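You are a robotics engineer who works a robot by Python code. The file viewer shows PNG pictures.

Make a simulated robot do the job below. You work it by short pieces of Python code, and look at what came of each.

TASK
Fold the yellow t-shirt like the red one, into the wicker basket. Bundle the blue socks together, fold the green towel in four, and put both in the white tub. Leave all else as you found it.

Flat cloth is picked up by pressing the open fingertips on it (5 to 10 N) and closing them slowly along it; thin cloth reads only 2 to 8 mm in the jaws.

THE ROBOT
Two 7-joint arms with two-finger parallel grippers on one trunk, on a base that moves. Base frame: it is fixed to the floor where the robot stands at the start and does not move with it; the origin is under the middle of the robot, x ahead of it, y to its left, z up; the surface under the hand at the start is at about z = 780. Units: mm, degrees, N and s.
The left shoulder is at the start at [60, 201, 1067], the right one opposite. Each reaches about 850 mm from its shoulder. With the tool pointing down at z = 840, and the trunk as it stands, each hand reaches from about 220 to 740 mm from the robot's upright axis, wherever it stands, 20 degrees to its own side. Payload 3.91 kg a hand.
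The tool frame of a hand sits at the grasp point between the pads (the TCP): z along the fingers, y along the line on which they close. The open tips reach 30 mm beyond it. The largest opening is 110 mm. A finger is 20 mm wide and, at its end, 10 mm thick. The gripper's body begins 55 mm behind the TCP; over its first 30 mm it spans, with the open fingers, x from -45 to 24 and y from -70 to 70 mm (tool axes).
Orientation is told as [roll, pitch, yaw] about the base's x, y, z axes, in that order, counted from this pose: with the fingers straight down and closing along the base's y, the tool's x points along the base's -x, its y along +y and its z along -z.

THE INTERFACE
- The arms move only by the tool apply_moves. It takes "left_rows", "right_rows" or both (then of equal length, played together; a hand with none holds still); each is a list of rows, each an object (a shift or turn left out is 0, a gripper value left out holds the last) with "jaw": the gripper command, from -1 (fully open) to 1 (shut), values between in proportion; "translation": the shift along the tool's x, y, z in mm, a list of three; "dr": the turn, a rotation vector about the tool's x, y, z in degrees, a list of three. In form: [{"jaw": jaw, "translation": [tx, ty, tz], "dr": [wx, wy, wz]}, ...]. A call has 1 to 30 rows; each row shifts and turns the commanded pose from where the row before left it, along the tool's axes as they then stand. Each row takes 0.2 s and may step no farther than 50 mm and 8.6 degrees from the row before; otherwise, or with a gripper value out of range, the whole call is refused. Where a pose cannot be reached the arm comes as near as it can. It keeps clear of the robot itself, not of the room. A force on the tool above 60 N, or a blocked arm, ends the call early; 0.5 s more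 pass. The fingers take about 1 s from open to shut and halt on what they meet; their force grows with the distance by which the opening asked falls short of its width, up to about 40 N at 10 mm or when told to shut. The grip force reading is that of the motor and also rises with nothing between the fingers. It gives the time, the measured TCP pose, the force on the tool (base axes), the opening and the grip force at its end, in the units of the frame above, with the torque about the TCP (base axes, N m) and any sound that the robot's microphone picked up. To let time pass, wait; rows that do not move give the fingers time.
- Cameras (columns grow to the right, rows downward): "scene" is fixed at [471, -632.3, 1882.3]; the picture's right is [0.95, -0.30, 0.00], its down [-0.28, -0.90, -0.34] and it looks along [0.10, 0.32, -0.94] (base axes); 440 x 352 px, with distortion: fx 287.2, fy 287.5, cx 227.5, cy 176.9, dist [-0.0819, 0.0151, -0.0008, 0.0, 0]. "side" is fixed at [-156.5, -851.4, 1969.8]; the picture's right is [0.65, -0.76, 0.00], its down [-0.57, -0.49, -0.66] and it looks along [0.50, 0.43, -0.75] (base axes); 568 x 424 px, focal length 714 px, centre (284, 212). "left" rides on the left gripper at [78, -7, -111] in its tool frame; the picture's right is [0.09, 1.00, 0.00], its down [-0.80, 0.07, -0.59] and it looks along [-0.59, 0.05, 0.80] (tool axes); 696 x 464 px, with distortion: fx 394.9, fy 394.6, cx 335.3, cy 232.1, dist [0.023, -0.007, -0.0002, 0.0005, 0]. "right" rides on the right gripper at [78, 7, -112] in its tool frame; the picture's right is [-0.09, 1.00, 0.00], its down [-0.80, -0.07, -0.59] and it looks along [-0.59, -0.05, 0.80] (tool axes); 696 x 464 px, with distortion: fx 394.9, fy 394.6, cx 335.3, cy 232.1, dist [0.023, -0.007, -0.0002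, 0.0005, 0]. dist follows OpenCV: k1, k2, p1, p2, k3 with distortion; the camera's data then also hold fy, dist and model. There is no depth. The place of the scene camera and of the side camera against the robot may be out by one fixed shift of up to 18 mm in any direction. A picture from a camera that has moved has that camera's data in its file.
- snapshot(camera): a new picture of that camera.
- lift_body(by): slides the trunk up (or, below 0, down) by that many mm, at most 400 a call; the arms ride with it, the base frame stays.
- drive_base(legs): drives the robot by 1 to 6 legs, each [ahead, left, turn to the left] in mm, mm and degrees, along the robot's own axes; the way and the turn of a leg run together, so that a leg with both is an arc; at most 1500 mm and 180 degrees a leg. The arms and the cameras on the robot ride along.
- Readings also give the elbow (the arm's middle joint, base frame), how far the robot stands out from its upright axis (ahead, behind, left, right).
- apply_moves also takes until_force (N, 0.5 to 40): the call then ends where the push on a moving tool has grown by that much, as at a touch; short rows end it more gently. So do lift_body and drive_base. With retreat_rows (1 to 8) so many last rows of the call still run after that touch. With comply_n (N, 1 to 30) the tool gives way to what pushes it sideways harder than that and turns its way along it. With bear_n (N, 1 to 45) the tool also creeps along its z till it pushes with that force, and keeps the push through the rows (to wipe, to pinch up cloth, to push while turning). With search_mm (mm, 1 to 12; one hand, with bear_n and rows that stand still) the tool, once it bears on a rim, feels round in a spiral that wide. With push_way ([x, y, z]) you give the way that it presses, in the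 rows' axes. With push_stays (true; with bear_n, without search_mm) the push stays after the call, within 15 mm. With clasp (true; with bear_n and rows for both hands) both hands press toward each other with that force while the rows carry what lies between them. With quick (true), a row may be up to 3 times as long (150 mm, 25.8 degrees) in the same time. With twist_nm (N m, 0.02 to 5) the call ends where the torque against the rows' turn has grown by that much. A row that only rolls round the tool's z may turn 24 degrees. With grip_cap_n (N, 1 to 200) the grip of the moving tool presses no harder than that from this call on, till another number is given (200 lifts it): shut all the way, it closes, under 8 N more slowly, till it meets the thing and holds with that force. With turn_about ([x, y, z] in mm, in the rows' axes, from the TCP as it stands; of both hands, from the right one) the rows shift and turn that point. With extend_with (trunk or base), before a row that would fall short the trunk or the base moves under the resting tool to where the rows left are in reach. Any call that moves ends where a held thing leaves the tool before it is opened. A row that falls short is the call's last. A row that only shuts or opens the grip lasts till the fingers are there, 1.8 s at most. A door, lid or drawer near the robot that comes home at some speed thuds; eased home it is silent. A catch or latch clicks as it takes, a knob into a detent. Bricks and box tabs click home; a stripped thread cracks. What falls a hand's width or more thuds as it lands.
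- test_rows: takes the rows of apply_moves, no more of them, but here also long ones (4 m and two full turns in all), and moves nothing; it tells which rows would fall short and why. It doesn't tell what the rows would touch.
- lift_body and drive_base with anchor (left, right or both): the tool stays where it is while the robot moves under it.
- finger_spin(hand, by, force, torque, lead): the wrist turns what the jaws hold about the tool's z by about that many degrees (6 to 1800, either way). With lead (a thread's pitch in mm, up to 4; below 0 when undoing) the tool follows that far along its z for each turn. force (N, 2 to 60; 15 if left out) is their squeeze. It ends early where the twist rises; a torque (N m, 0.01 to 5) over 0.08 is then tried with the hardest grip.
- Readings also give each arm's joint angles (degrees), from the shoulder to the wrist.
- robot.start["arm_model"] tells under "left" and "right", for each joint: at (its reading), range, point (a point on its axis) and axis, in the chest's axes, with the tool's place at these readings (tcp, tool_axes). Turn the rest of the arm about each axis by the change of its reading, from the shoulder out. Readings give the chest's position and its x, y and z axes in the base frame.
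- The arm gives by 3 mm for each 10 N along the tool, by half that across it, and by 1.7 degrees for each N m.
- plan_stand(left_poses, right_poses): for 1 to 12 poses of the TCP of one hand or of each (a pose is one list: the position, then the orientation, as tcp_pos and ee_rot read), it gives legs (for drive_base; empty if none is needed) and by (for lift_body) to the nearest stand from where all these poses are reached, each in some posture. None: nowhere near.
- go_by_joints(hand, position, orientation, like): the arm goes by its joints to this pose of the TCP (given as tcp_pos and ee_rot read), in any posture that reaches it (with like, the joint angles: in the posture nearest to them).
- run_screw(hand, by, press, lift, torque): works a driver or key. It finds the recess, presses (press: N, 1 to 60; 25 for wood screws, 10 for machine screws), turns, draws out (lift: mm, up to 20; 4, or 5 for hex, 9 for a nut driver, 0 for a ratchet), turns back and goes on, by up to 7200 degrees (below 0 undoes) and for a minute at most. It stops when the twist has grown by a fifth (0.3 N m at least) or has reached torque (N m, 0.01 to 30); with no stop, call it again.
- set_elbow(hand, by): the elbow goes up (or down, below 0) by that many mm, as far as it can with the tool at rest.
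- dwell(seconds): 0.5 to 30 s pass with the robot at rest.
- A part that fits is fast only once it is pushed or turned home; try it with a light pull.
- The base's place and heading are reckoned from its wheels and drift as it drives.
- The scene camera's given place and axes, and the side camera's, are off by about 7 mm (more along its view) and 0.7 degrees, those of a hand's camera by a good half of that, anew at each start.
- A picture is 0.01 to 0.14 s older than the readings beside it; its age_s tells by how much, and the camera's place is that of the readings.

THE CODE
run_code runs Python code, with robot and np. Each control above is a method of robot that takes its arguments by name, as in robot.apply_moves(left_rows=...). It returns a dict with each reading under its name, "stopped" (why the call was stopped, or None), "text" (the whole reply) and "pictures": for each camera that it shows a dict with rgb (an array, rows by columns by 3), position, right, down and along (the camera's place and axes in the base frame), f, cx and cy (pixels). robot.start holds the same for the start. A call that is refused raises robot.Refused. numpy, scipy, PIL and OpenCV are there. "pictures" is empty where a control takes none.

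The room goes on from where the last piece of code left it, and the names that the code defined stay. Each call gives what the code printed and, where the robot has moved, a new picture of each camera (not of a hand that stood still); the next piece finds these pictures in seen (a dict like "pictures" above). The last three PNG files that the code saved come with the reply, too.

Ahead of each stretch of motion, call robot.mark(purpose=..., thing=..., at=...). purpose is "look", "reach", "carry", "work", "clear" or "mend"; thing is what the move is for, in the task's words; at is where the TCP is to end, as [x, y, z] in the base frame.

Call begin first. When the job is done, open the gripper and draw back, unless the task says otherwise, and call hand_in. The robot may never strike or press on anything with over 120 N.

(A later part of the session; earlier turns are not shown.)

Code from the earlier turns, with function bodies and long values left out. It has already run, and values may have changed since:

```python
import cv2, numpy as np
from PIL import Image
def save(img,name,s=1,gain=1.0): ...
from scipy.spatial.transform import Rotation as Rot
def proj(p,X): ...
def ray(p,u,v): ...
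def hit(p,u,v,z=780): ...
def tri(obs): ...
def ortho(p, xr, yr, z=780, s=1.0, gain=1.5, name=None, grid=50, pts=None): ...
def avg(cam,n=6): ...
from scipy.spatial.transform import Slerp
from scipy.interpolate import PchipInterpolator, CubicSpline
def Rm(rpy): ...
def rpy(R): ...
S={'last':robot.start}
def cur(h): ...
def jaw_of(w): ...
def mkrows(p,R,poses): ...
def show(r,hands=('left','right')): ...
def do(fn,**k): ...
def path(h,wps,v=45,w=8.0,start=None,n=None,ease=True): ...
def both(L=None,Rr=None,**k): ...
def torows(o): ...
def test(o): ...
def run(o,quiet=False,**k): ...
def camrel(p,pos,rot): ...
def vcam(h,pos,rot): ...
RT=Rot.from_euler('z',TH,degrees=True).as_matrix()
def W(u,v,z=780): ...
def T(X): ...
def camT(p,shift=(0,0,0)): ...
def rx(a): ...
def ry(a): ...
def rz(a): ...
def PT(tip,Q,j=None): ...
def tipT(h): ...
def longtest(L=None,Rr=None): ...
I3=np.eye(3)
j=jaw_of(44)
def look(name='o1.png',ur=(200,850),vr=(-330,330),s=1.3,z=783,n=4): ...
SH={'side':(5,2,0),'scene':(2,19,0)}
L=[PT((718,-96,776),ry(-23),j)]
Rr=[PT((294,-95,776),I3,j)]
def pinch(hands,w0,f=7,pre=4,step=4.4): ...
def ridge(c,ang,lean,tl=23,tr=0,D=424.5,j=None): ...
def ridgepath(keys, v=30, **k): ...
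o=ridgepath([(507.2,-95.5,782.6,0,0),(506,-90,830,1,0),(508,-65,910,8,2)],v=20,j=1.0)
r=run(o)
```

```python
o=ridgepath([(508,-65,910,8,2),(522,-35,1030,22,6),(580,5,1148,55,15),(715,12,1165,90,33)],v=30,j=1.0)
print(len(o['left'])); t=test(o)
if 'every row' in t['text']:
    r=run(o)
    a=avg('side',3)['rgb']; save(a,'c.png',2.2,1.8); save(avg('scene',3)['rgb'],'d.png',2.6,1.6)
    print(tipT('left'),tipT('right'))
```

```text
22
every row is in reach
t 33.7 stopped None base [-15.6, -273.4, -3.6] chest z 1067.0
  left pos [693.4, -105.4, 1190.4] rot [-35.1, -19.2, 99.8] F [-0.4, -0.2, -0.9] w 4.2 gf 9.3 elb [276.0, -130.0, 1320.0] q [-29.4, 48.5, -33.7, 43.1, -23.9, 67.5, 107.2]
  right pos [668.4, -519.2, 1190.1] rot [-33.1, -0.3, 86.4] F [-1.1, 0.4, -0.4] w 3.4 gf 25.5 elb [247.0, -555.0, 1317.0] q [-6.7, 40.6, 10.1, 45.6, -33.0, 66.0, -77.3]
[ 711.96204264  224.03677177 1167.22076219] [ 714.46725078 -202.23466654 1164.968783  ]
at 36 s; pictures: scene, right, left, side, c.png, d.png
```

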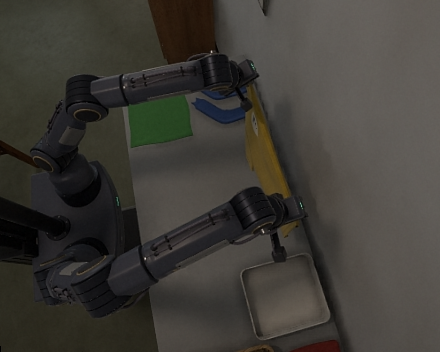

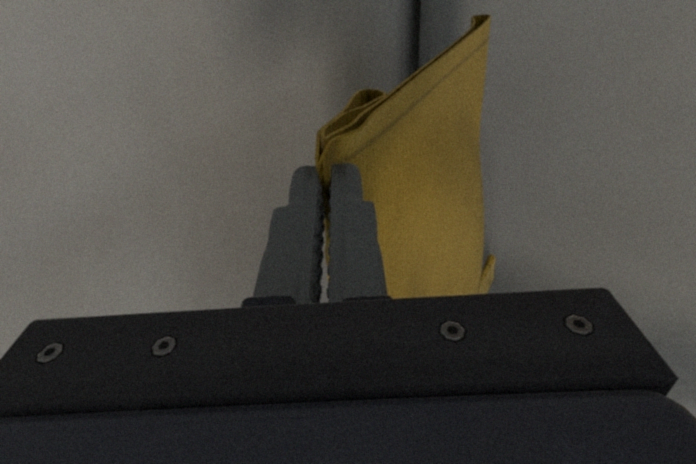

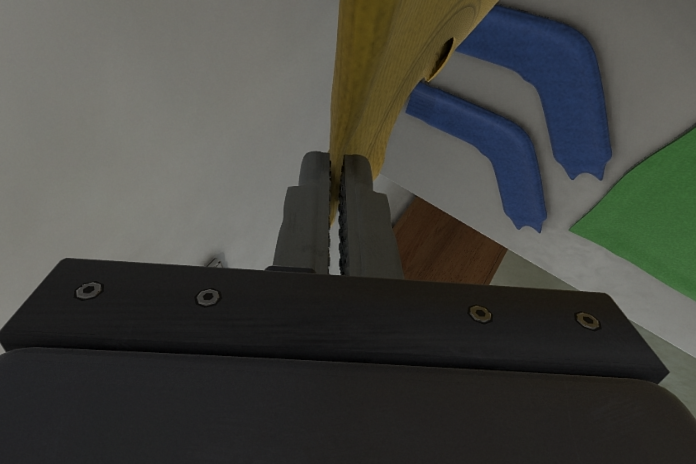

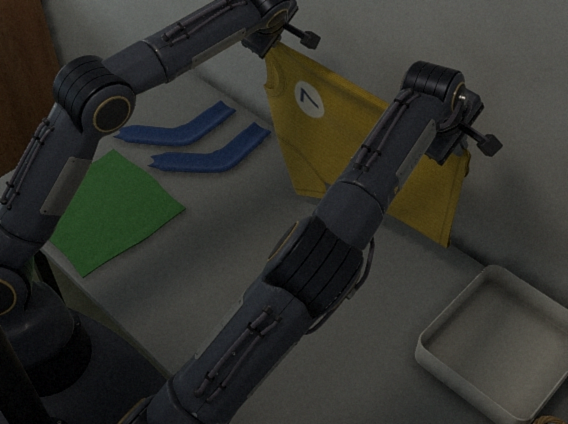

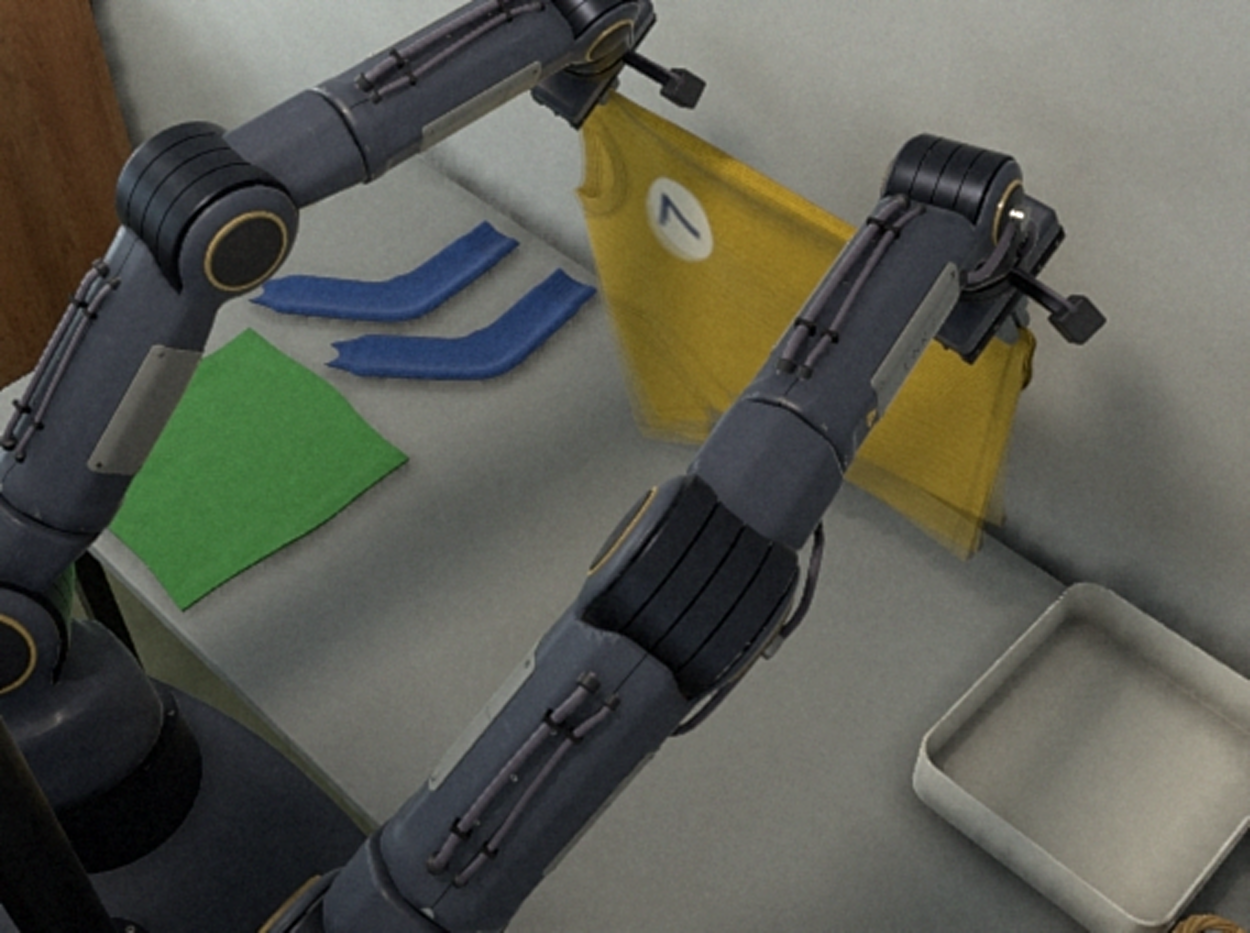

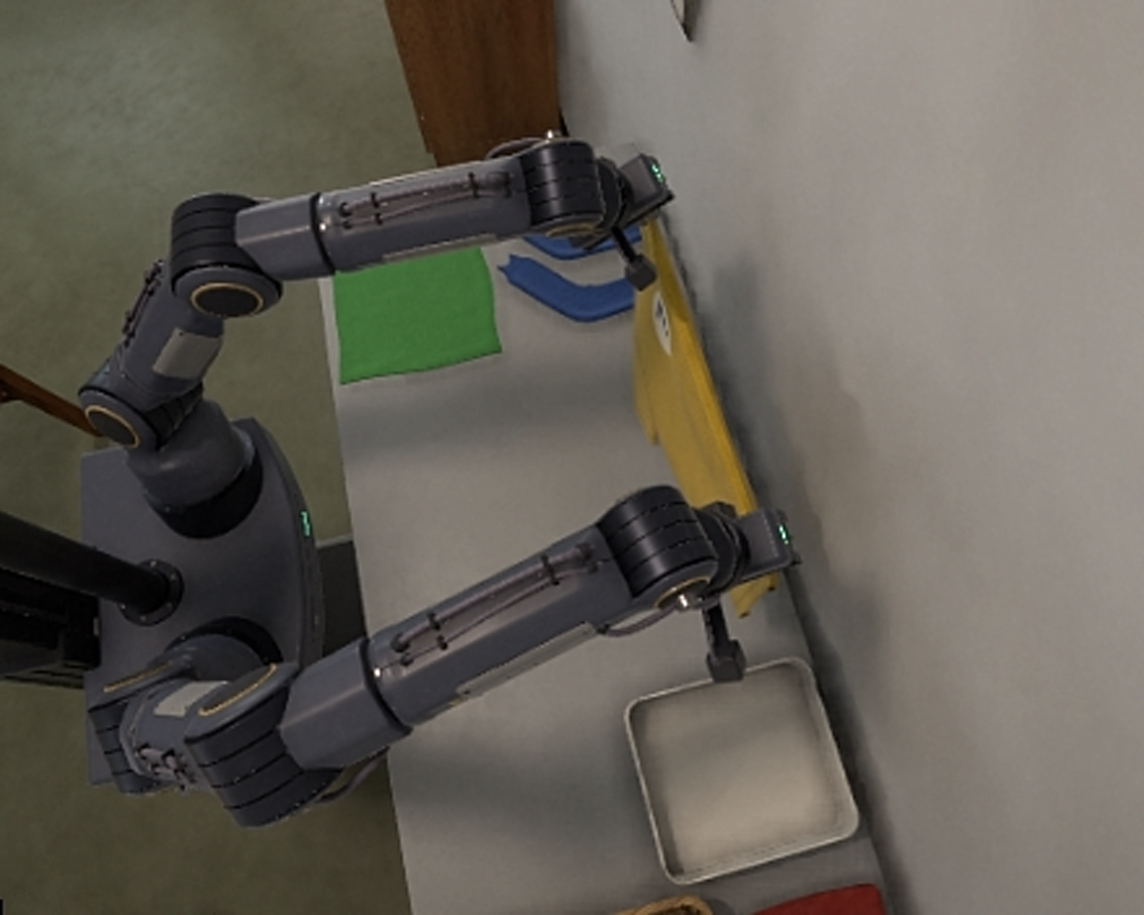

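```python
ims=[]
for i in range(6):
    q=robot.snapshot(camera='side'); ims.append(q['pictures']['side']); print(q.get('t'),q['text'][:60].replace('\n',' | '))
def ymask(rgb):
    h=cv2.cvtColor(cv2.GaussianBlur(rgb,(3,3),0),cv2.COLOR_RGB2HSV); return (h[...,0]>15)&(h[...,0]<35)&(h[...,1]>140)
for p in ims:
    m=ymask(p['rgb'])[200:270,420:480]; yy,xx=np.nonzero(m); k=yy.argmax(); print(xx[k]+420,yy[k]+200)
p=camT(ims[-1],SH['side'])
def hitu(p,a,b,u):
    d=ray(p,a,b); return p['position']+d*(u-p['position'][0])/d[0]
print(hitu(p,295,196,720),hitu(p,443,251,720))
save(ims[-1]['rgb'],'c.png',2.2,1.8)
```

```text
None taken
None taken
None taken
None taken
None taken
None taken
446 246
447 246
447 246
446 246
446 246
447 246
[720.         167.43211528 756.56313745] [ 720.         -218.83506517  892.77660855]
at 36 s; pictures: c.png
```

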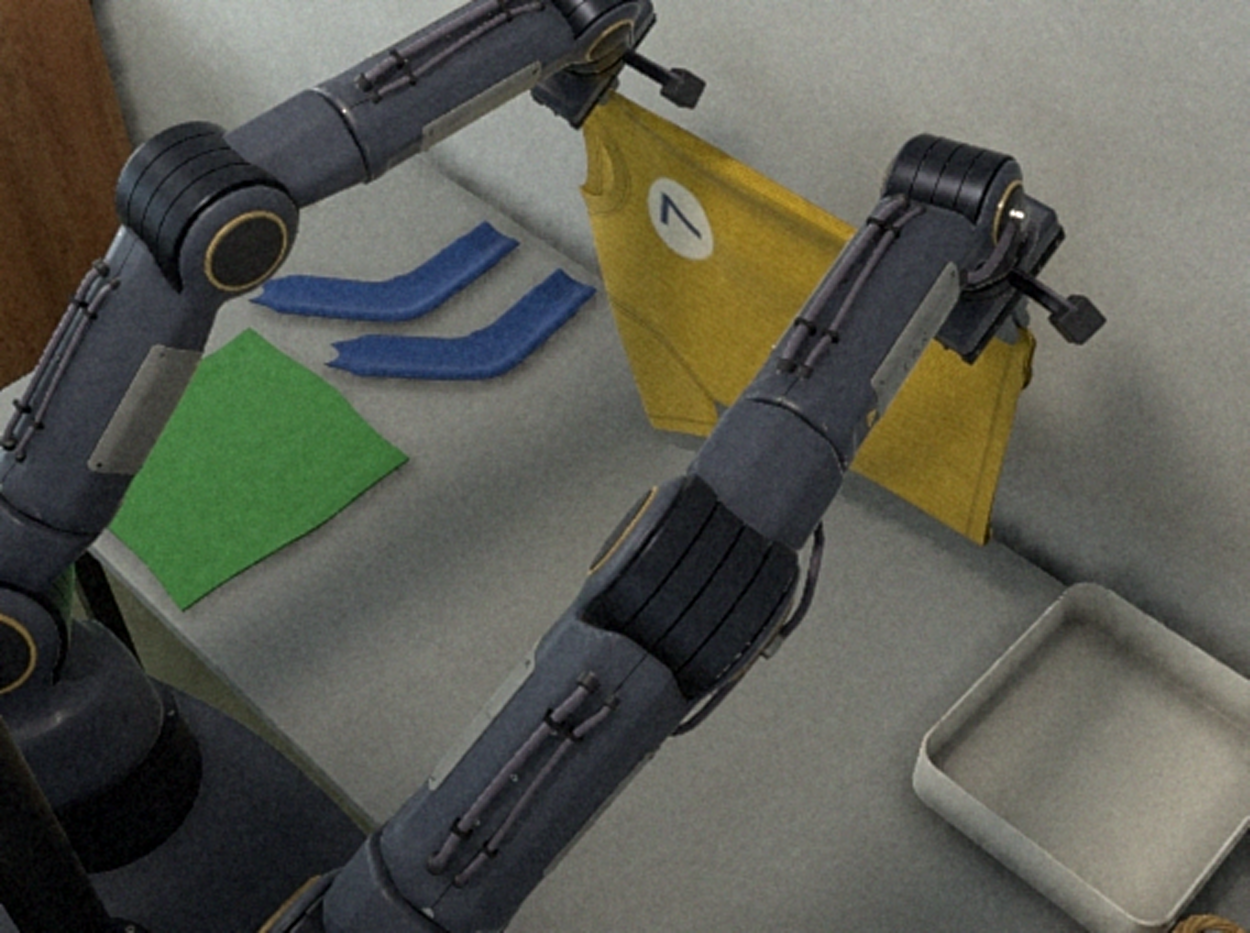

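```python
o=ridgepath([(714,12,1165,90,33),(700,12,1143,90,33),(650,12,1105,90,33),(500,12,960,90,33),(360,12,818,90,33),(332,12,797,90,33)],v=20,j=1.0)
print(len(o['left'])); t=test(o)
if 'every row' in t['text']:
    r=run(o)
    print(tipT('left'),tipT('right'))
    look()
```

```text
27
every row is in reach
t 42.2 stopped None base [-15.6, -273.4, -3.6] chest z 1067.0
  left pos [314.6, -81.1, 820.9] rot [-35.6, -19.1, 99.3] F [0.0, -0.7, -0.7] w 4.2 gf 9.3 elb [149.9, -378.0, 1189.0] q [-70.9, 87.8, -50.2, 146.8, -0.2, -30.1, 148.1]
  right pos [286.5, -493.3, 823.0] rot [-32.9, 0.2, 86.3] F [-0.4, 0.3, -0.1] w 3.4 gf 25.1 elb [268.0, -635.0, 1253.0] q [15.9, 48.7, 6.8, 152.2, -163.3, 59.4, 57.2]
[332.71478997 224.33312177 797.84983961] [ 331.60656512 -200.61342664  797.81155752]
at 42 s; pictures: scene, right, left, side, o1.png
```

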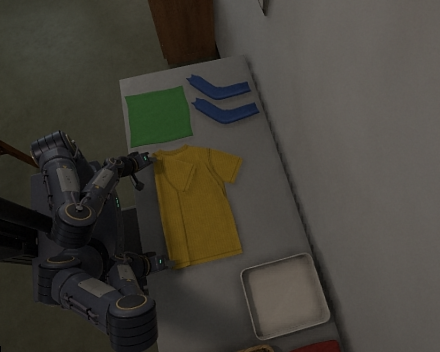

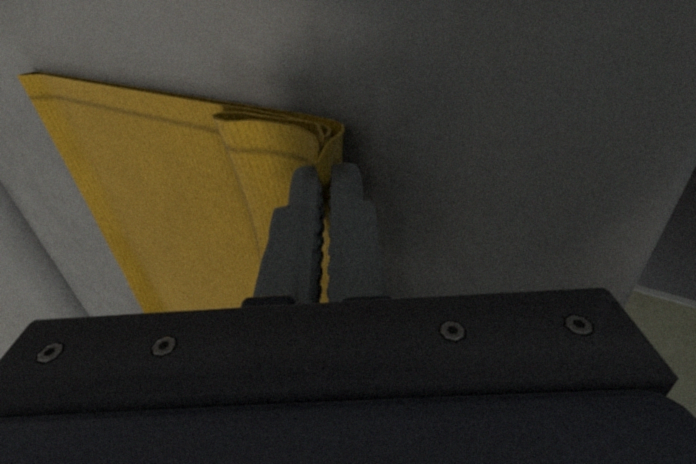

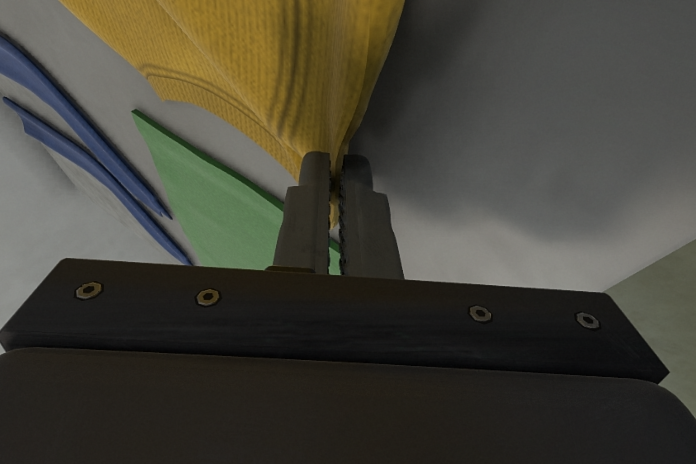

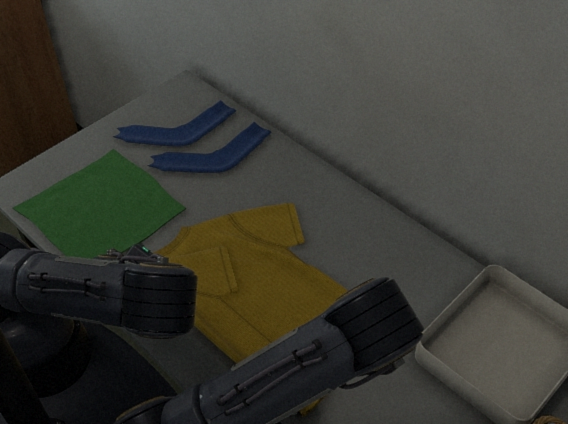

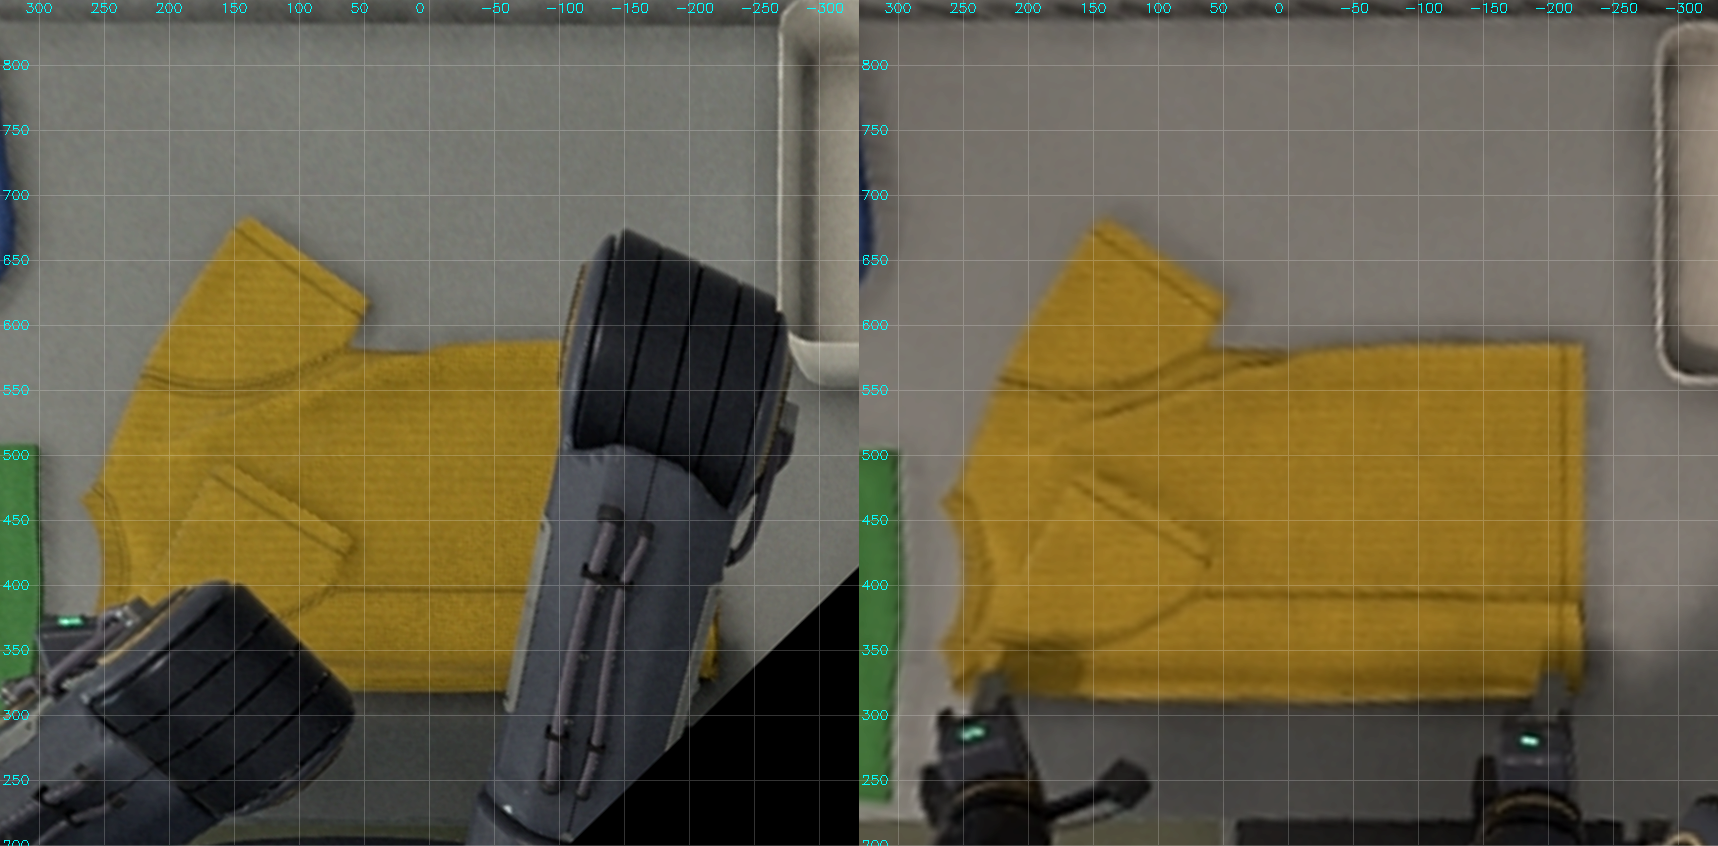

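```python
Y=rz(90); j=jaw_of(36)
L1=[PT((331,224,801),ry(-32)@Y@ry(-23),jaw_of(22)),PT((319,222,824),ry(-25)@Y@ry(-20),jaw_of(28))]
R1=[PT((331,-200,801),ry(-32)@Y,jaw_of(22)),PT((319,-200,824),ry(-25)@Y,jaw_of(28))]
L2=[PT((335,215,870),ry(-17)@Y@ry(-15),j),PT((580,155,870),ry(-2)@Y@ry(-2),j),PT((655,138,815),Y,j)]
R2=[PT((335,-200,870),ry(-17)@Y,j),PT((510,-208,860),ry(-2)@Y,j),PT((562,-210,815),Y,j)]
def seg(L,Rr,ns):
    # waypoints with a given number of rows each; pchip through them
    o={}
    for h,wps in (('left',L),('right',Rr)):
        if wps is None: continue
        p,R=cur(h); Ps=np.array([p]+[a[0] for a in wps]); Rs=Rot.from_matrix([R]+[a[1] for a in wps])
        Tt=np.r_[0,np.cumsum(ns)]; f=PchipInterpolator(Tt,Ps); sl=Slerp(Tt,Rs)
        J=[S.get('jaw_'+h,-1.)]
        for a in wps: J.append(J[-1] if a[2] is None else a[2])
        o[h]=[(f(t),sl(t).as_matrix(),float(np.interp(t,Tt,J))) for t in range(1,Tt[-1]+1)]
    return o
o=seg(L1+L2,R1+R2,[4,3,2,8,4]); t=test(o)
```

```text
every row is in reach
at 42 s; pictures: scene, side
```

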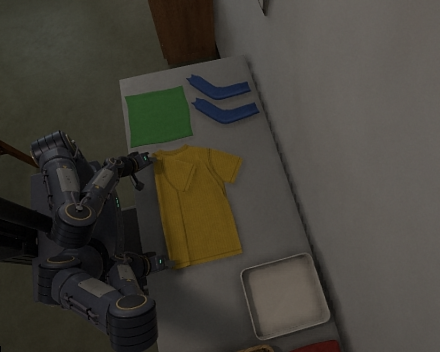

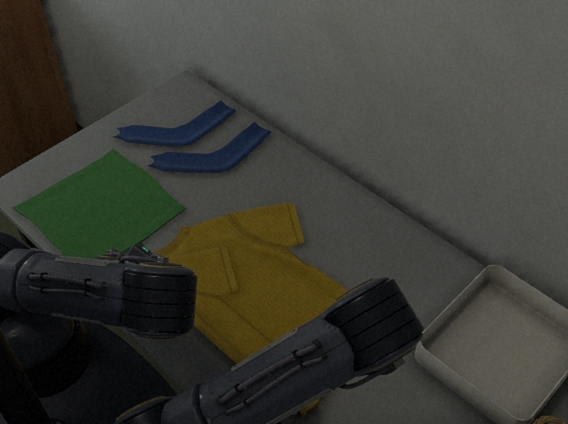

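```python
o=seg(L1+L2[:1],R1+R2[:1],[5,4,3])
robot.mark(purpose='clear',thing='yellow t-shirt',at=L2[0][0].round().tolist())
r=run(o); look(ur=(250,750),vr=(-300,320),s=1.4)
```

```text
t 45.4 stopped None base [-15.6, -273.4, -3.6] chest z 1067.0
  left pos [324.1, -86.0, 897.5] rot [-17.5, -14.1, 90.7] F [-0.2, 0.1, -0.5] w 35.7 gf 0.0 elb [148.0, -187.0, 1373.0] q [-64.7, 41.9, -59.8, 142.1, -26.8, 5.3, 131.2]
  right pos [297.2, -493.2, 898.9] rot [-17.3, -0.2, 86.7] F [-0.6, -0.2, 0.0] w 36.5 gf 0.1 elb [130.0, -561.0, 1380.0] q [-19.1, 18.6, -17.7, 143.7, -84.4, 14.3, -8.2]
at 45 s; pictures: scene, right, left, side, o1.png
```

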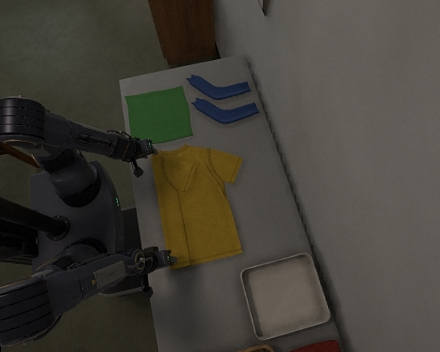

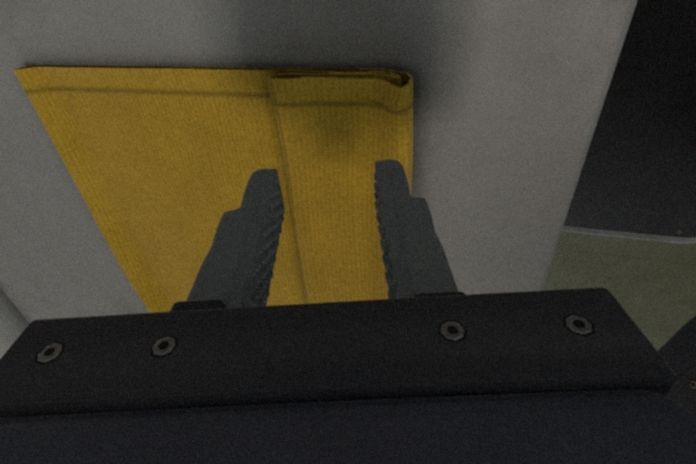

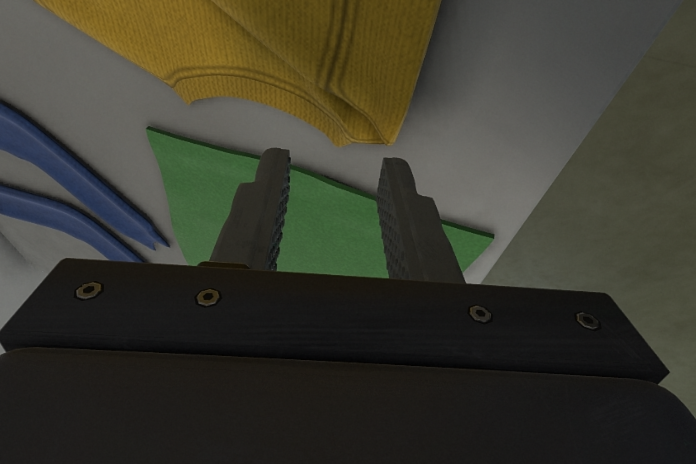

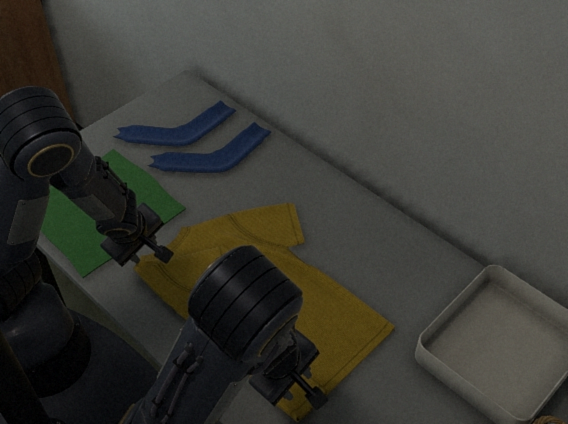

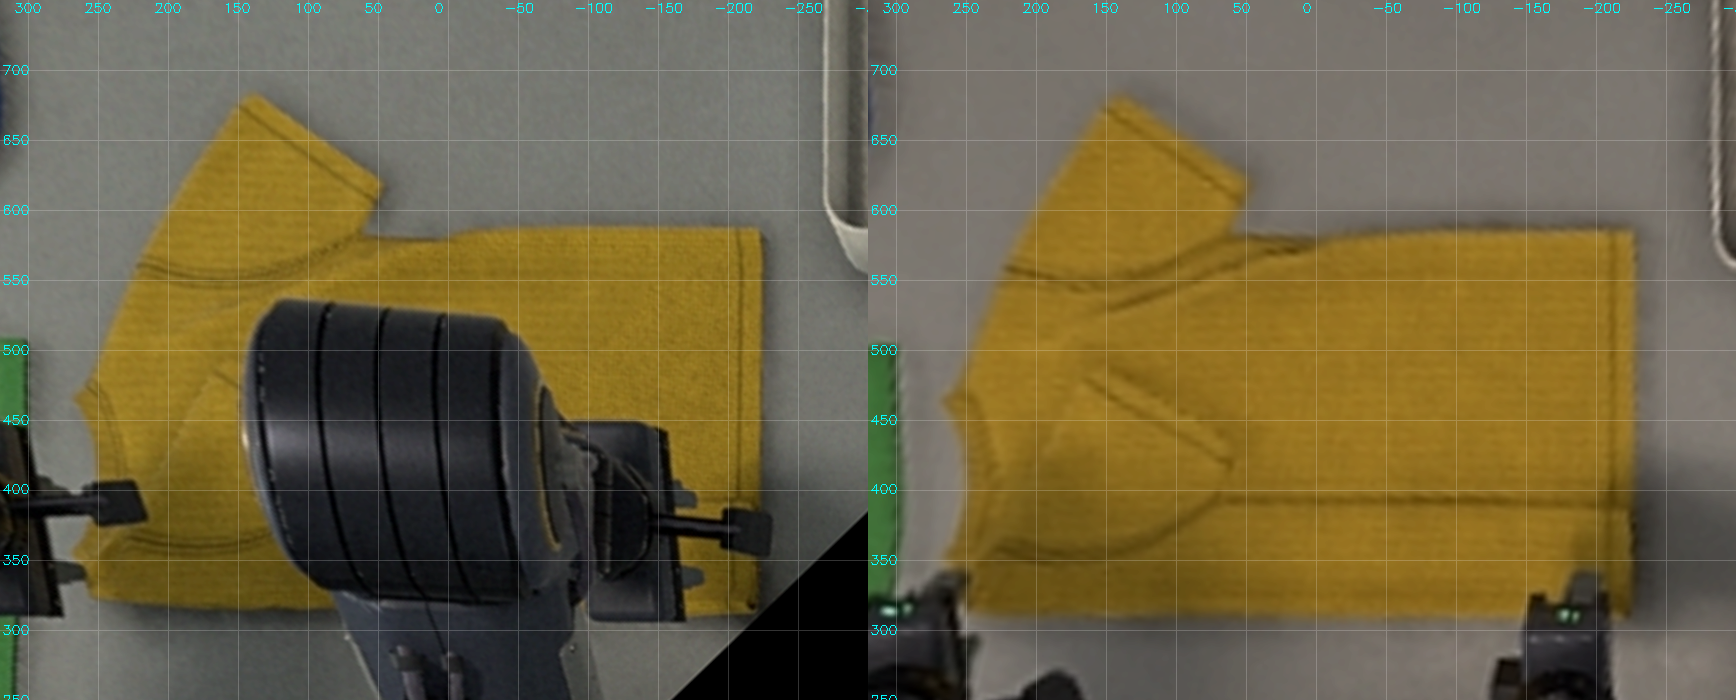

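```python
L2=[PT((575,152,865),ry(-3)@Y@ry(-3),j),PT((650,132,808),Y,j)]
R2=[PT((505,-206,860),ry(-3)@Y,j),PT((561,-208,808),Y,j)]
o=seg(L2,R2,[7,4]); t=test(o)
robot.mark(purpose='reach',thing='yellow t-shirt',at=PT((650,132,783),Y)[0].round().tolist())
r=run(o)
def handlook(cl,cr,half=100,s=3.5,z=783,name='o2.png'):
    ims=[]
    for h,c,g in (('left',cl,1.4),('right',cr,1.7)):
        if c is None: continue
        p=avg(h,3); S['im_'+h]=p
        ims.append(ortho(camT(p),(c[0]-half,c[0]+half),(c[1]-half,c[1]+half),s=s,gain=g,z=z,grid=25))
    Image.fromarray(np.hstack(ims)).save(name)
handlook((640,140),(550,-180)); print(tipT('left'),tipT('right'))
```

```text
every row is in reach
t 48.1 stopped None base [-15.6, -273.4, -3.6] chest z 1066.7
  left pos [641.4, -181.1, 836.6] rot [0.3, -0.1, 86.7] F [-0.1, 0.1, -0.4] w 35.7 gf 0.1 elb [371.0, -119.0, 1189.0] q [-11.5, 71.5, -15.2, 49.3, -6.3, 62.3, 99.7]
  right pos [530.6, -517.2, 836.7] rot [0.2, 0.2, 86.2] F [0.0, 0.0, 0.1] w 36.5 gf 0.0 elb [299.0, -588.0, 1243.0] q [5.7, 54.2, 6.6, 80.3, -34.1, 50.4, -68.5]
[649.75064471 133.42277432 806.60045692] [ 560.32544329 -209.12708735  806.70036554]
at 48 s; pictures: scene, right, left, side, o2.png
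```

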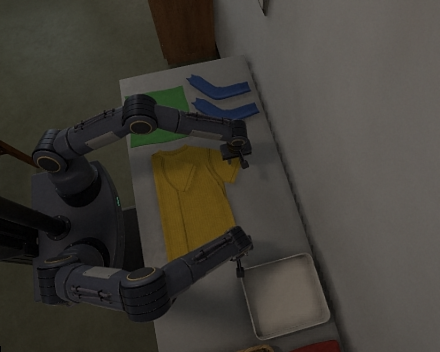

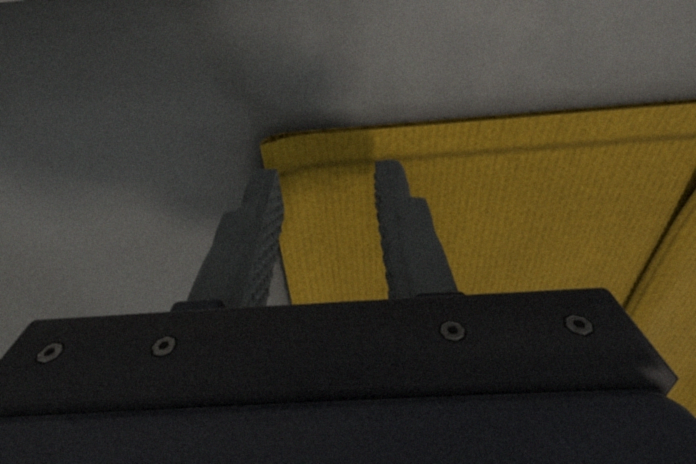

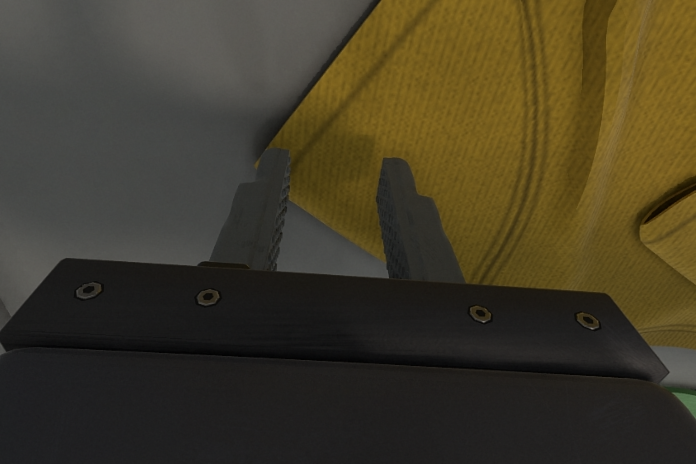

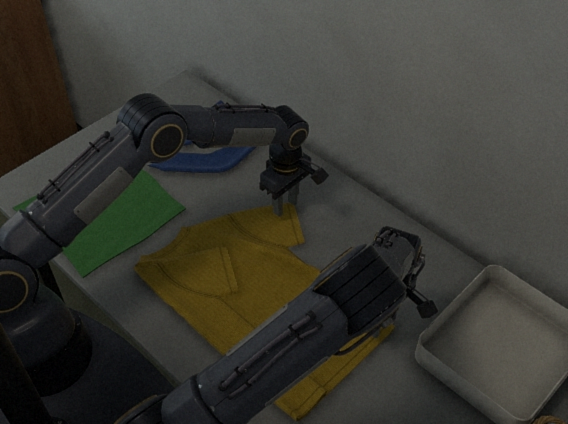

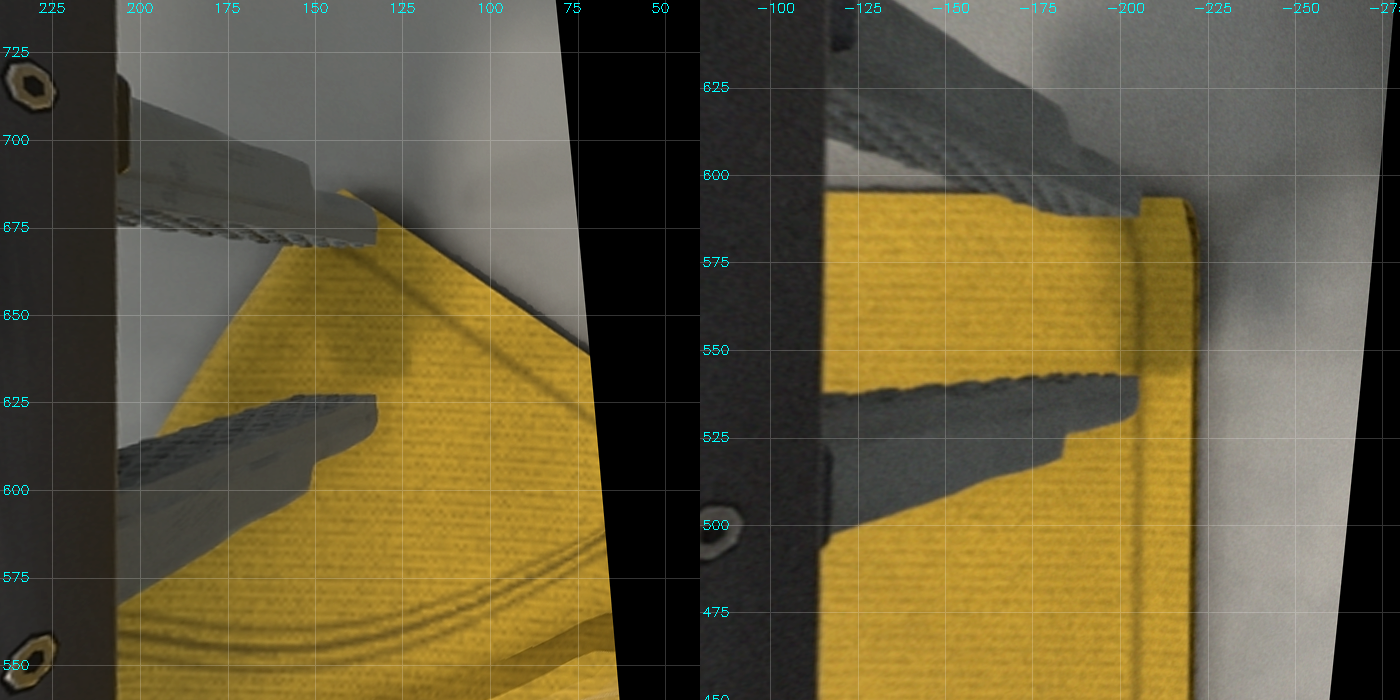

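```python
HC={'left':np.array([-2.5,0,0]),'right':np.array([2.3,4.5,0])}
_avg=avg
def avg(cam,n=4):
    p=_avg(cam,n)
    if cam in HC: p['position']=p['position']+cur(cam)[1]@HC[cam]
    return p
o=seg([PT((653,137,790),Y,j),PT((653,137,783.5),Y,j)],[PT((563,-206,790),Y,j),PT((563,-206,783.5),Y,j)],[3,2])
r=run(o)
def pinch2(shift,w0,f=7,pre=3,n=8,post=3):
    # shift: {hand: table-axes shift while closing}
    kw={}
    for h,s in shift.items():
        p,R=cur(h); d=R.T@RT@np.array(s,float)/n
        if np.linalg.norm(d)<0.02: d=np.array([0.02,0,0])
        rows=[{'jaw':jaw_of(w0)}]*pre+[{'jaw':jaw_of(w),'translation':d.tolist()} for w in np.linspace(w0,0,n+1)[1:]]+[{'jaw':1.0}]*post
        kw[h+'_rows']=rows; S['jaw_'+h]=1.0
    r=do('apply_moves',**kw,bear_n=f)
    show(r,list(shift)); print([tipT(h).round(1) for h in shift]); return r
r=pinch2({'left':(-12,0,0),'right':(-15,0,0)},36)
look(ur=(250,750),vr=(-300,320),s=1.4)
```

```text
t 50.3 stopped None base [-15.6, -273.4, -3.6] chest z 1066.7
  left pos [645.0, -177.8, 814.0] rot [-0.1, 0.0, 86.6] F [-0.2, 0.0, 0.3] w 35.7 gf 0.0 elb [376.0, -119.0, 1174.0] q [-10.3, 74.0, -15.2, 48.1, -6.2, 60.3, 99.2]
  right pos [533.7, -514.8, 814.0] rot [0.1, -0.3, 86.2] F [0.0, -0.4, 0.4] w 35.3 gf 0.1 elb [309.0, -587.1, 1228.0] q [6.3, 57.2, 6.2, 79.1, -34.4, 48.2, -68.5]
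t 53.6 stopped None base [-15.6, -273.4, -3.6] chest z 1066.8
  left pos [634.5, -178.0, 812.4] rot [-0.4, -0.1, 86.3] F [1.4, -0.3, 6.4] w 1.9 gf 39.9 elb [373.0, -119.0, 1184.0] q [-11.0, 72.4, -15.5, 52.4, -6.4, 57.5, 99.4]
  right pos [519.8, -513.7, 812.9] rot [-0.1, -0.1, 86.4] F [0.8, -0.8, 8.9] w 2.7 gf 40.0 elb [305.0, -588.0, 1235.0] q [6.0, 55.8, 5.5, 82.8, -35.2, 45.9, -67.1]
[array([643. , 136.1, 782.4]), array([ 549.5, -206.2,  782.9])]
at 54 s; pictures: scene, right, left, side, o1.png
```

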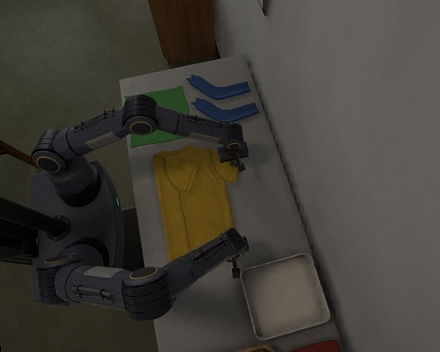

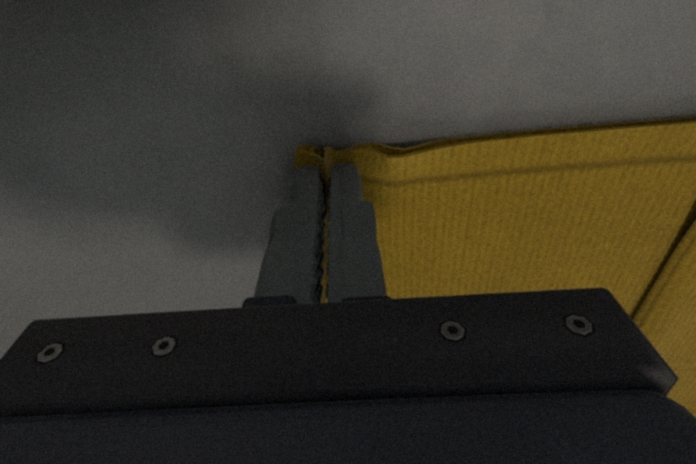

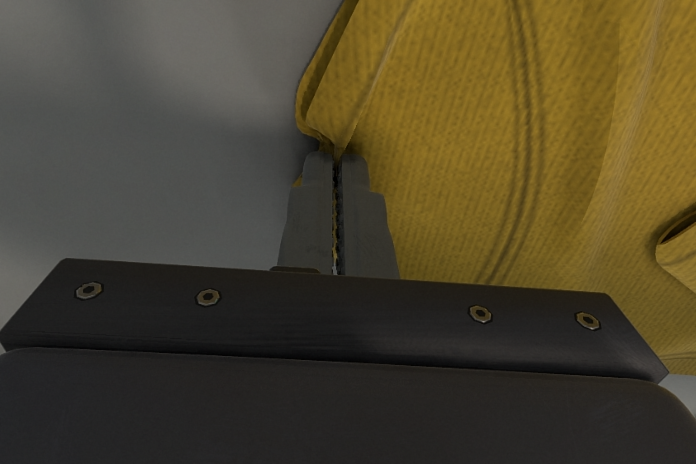

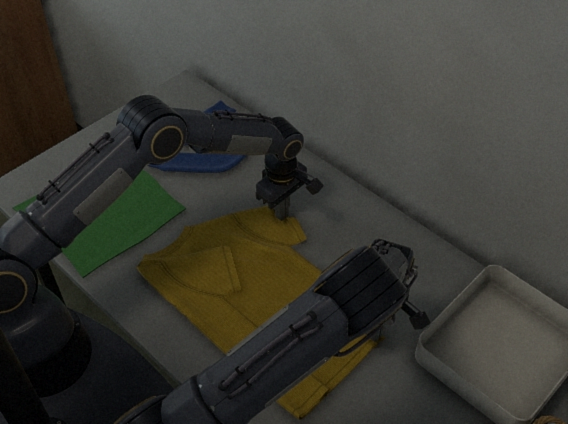

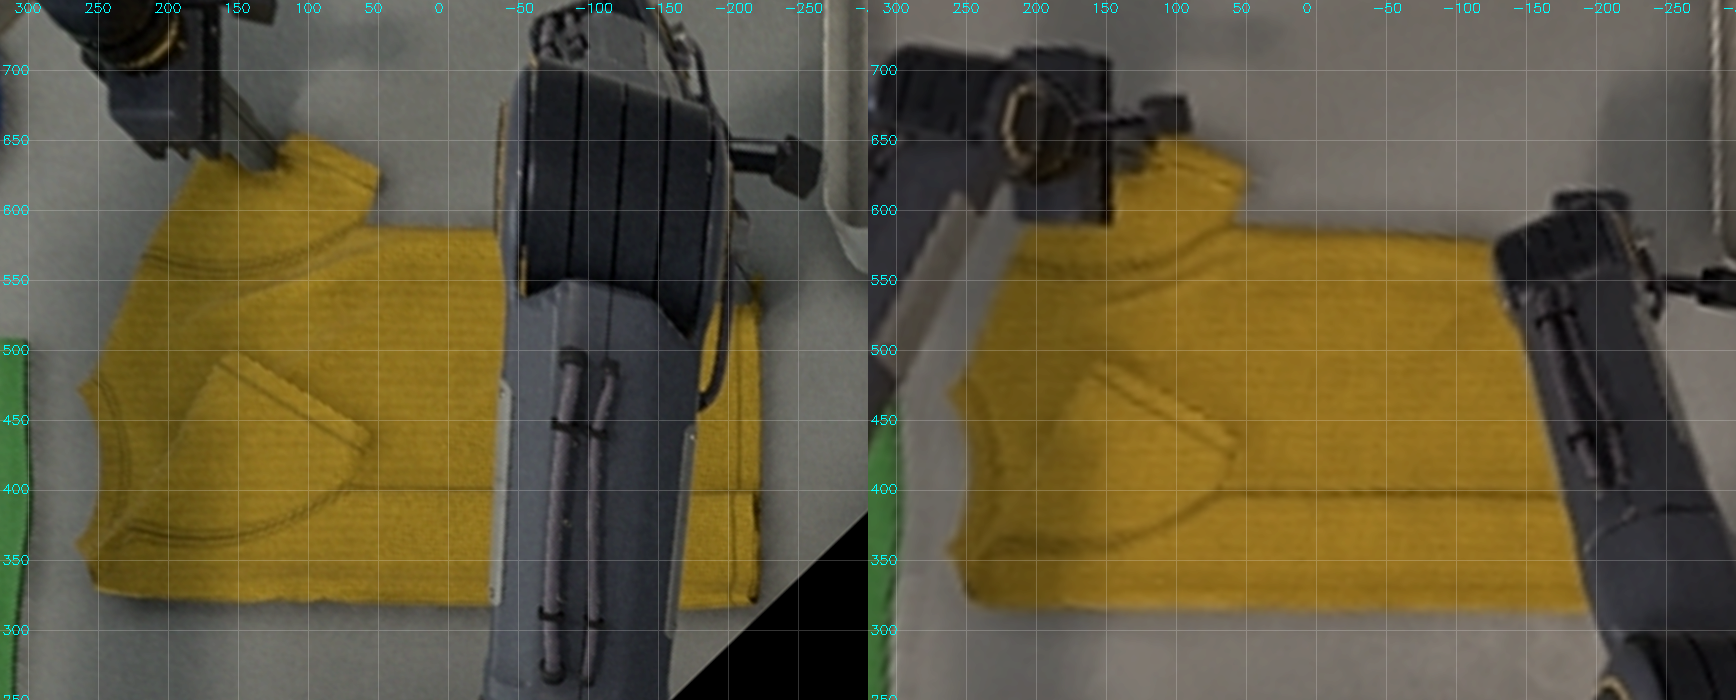

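```python
def arc(p0,p1,H,N,Q0,lean,axis='u',j=1.0,pw=1.15):
    p0=np.array(p0,float);p1=np.array(p1,float); out=[]
    for k in range(1,N+1):
        t=k/N; t=0.5*t+0.5*(t*t*(3-2*t)); f=np.pi*t; a=(1-np.cos(f))/2
        a=0.75*a+0.25*t
        q=p0+(p1-p0)*a; q[2]=p0[2]+(p1[2]-p0[2])*t+H*np.sin(f)
        out.append(PT(q,lean(t)@Q0,j))
    return out
ln=lambda t: ry(-35*t)
o={'left':arc((643,136,782.4),(381,138,803),112,20,Y,ln),'right':arc((549.5,-206,783),(480,-206,800),32,20,Y,ln)}
t=test(o)
robot.mark(purpose='work',thing='yellow t-shirt',at=o['left'][-1][0].round().tolist())
if 'every row' in t['text']:
    r=run(o); print(tipT('left'),tipT('right')); look(ur=(250,750),vr=(-300,320),s=1.4)
```

```text
every row is in reach
t 58.6 stopped None base [-15.6, -273.4, -3.6] chest z 1067.8
  left pos [353.7, -157.8, 824.6] rot [-34.7, 0.2, 86.5] F [-0.4, -0.3, 0.2] w 1.9 gf 39.7 elb [263.0, -217.0, 1297.0] q [-43.1, 59.5, -32.3, 143.4, 7.3, -42.2, 108.5]
  right pos [432.7, -507.9, 822.0] rot [-34.9, 0.2, 86.2] F [-0.7, 0.1, 0.2] w 2.7 gf 39.7 elb [279.0, -358.0, 1267.0] q [-39.3, 65.4, -53.9, 126.8, -31.4, -36.2, -41.7]
[378.39119671 138.50414164 799.93582903] [ 479.30373102 -206.03407817  797.39559362]
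at 59 s; pictures: scene, right, left, side, o1.png
```

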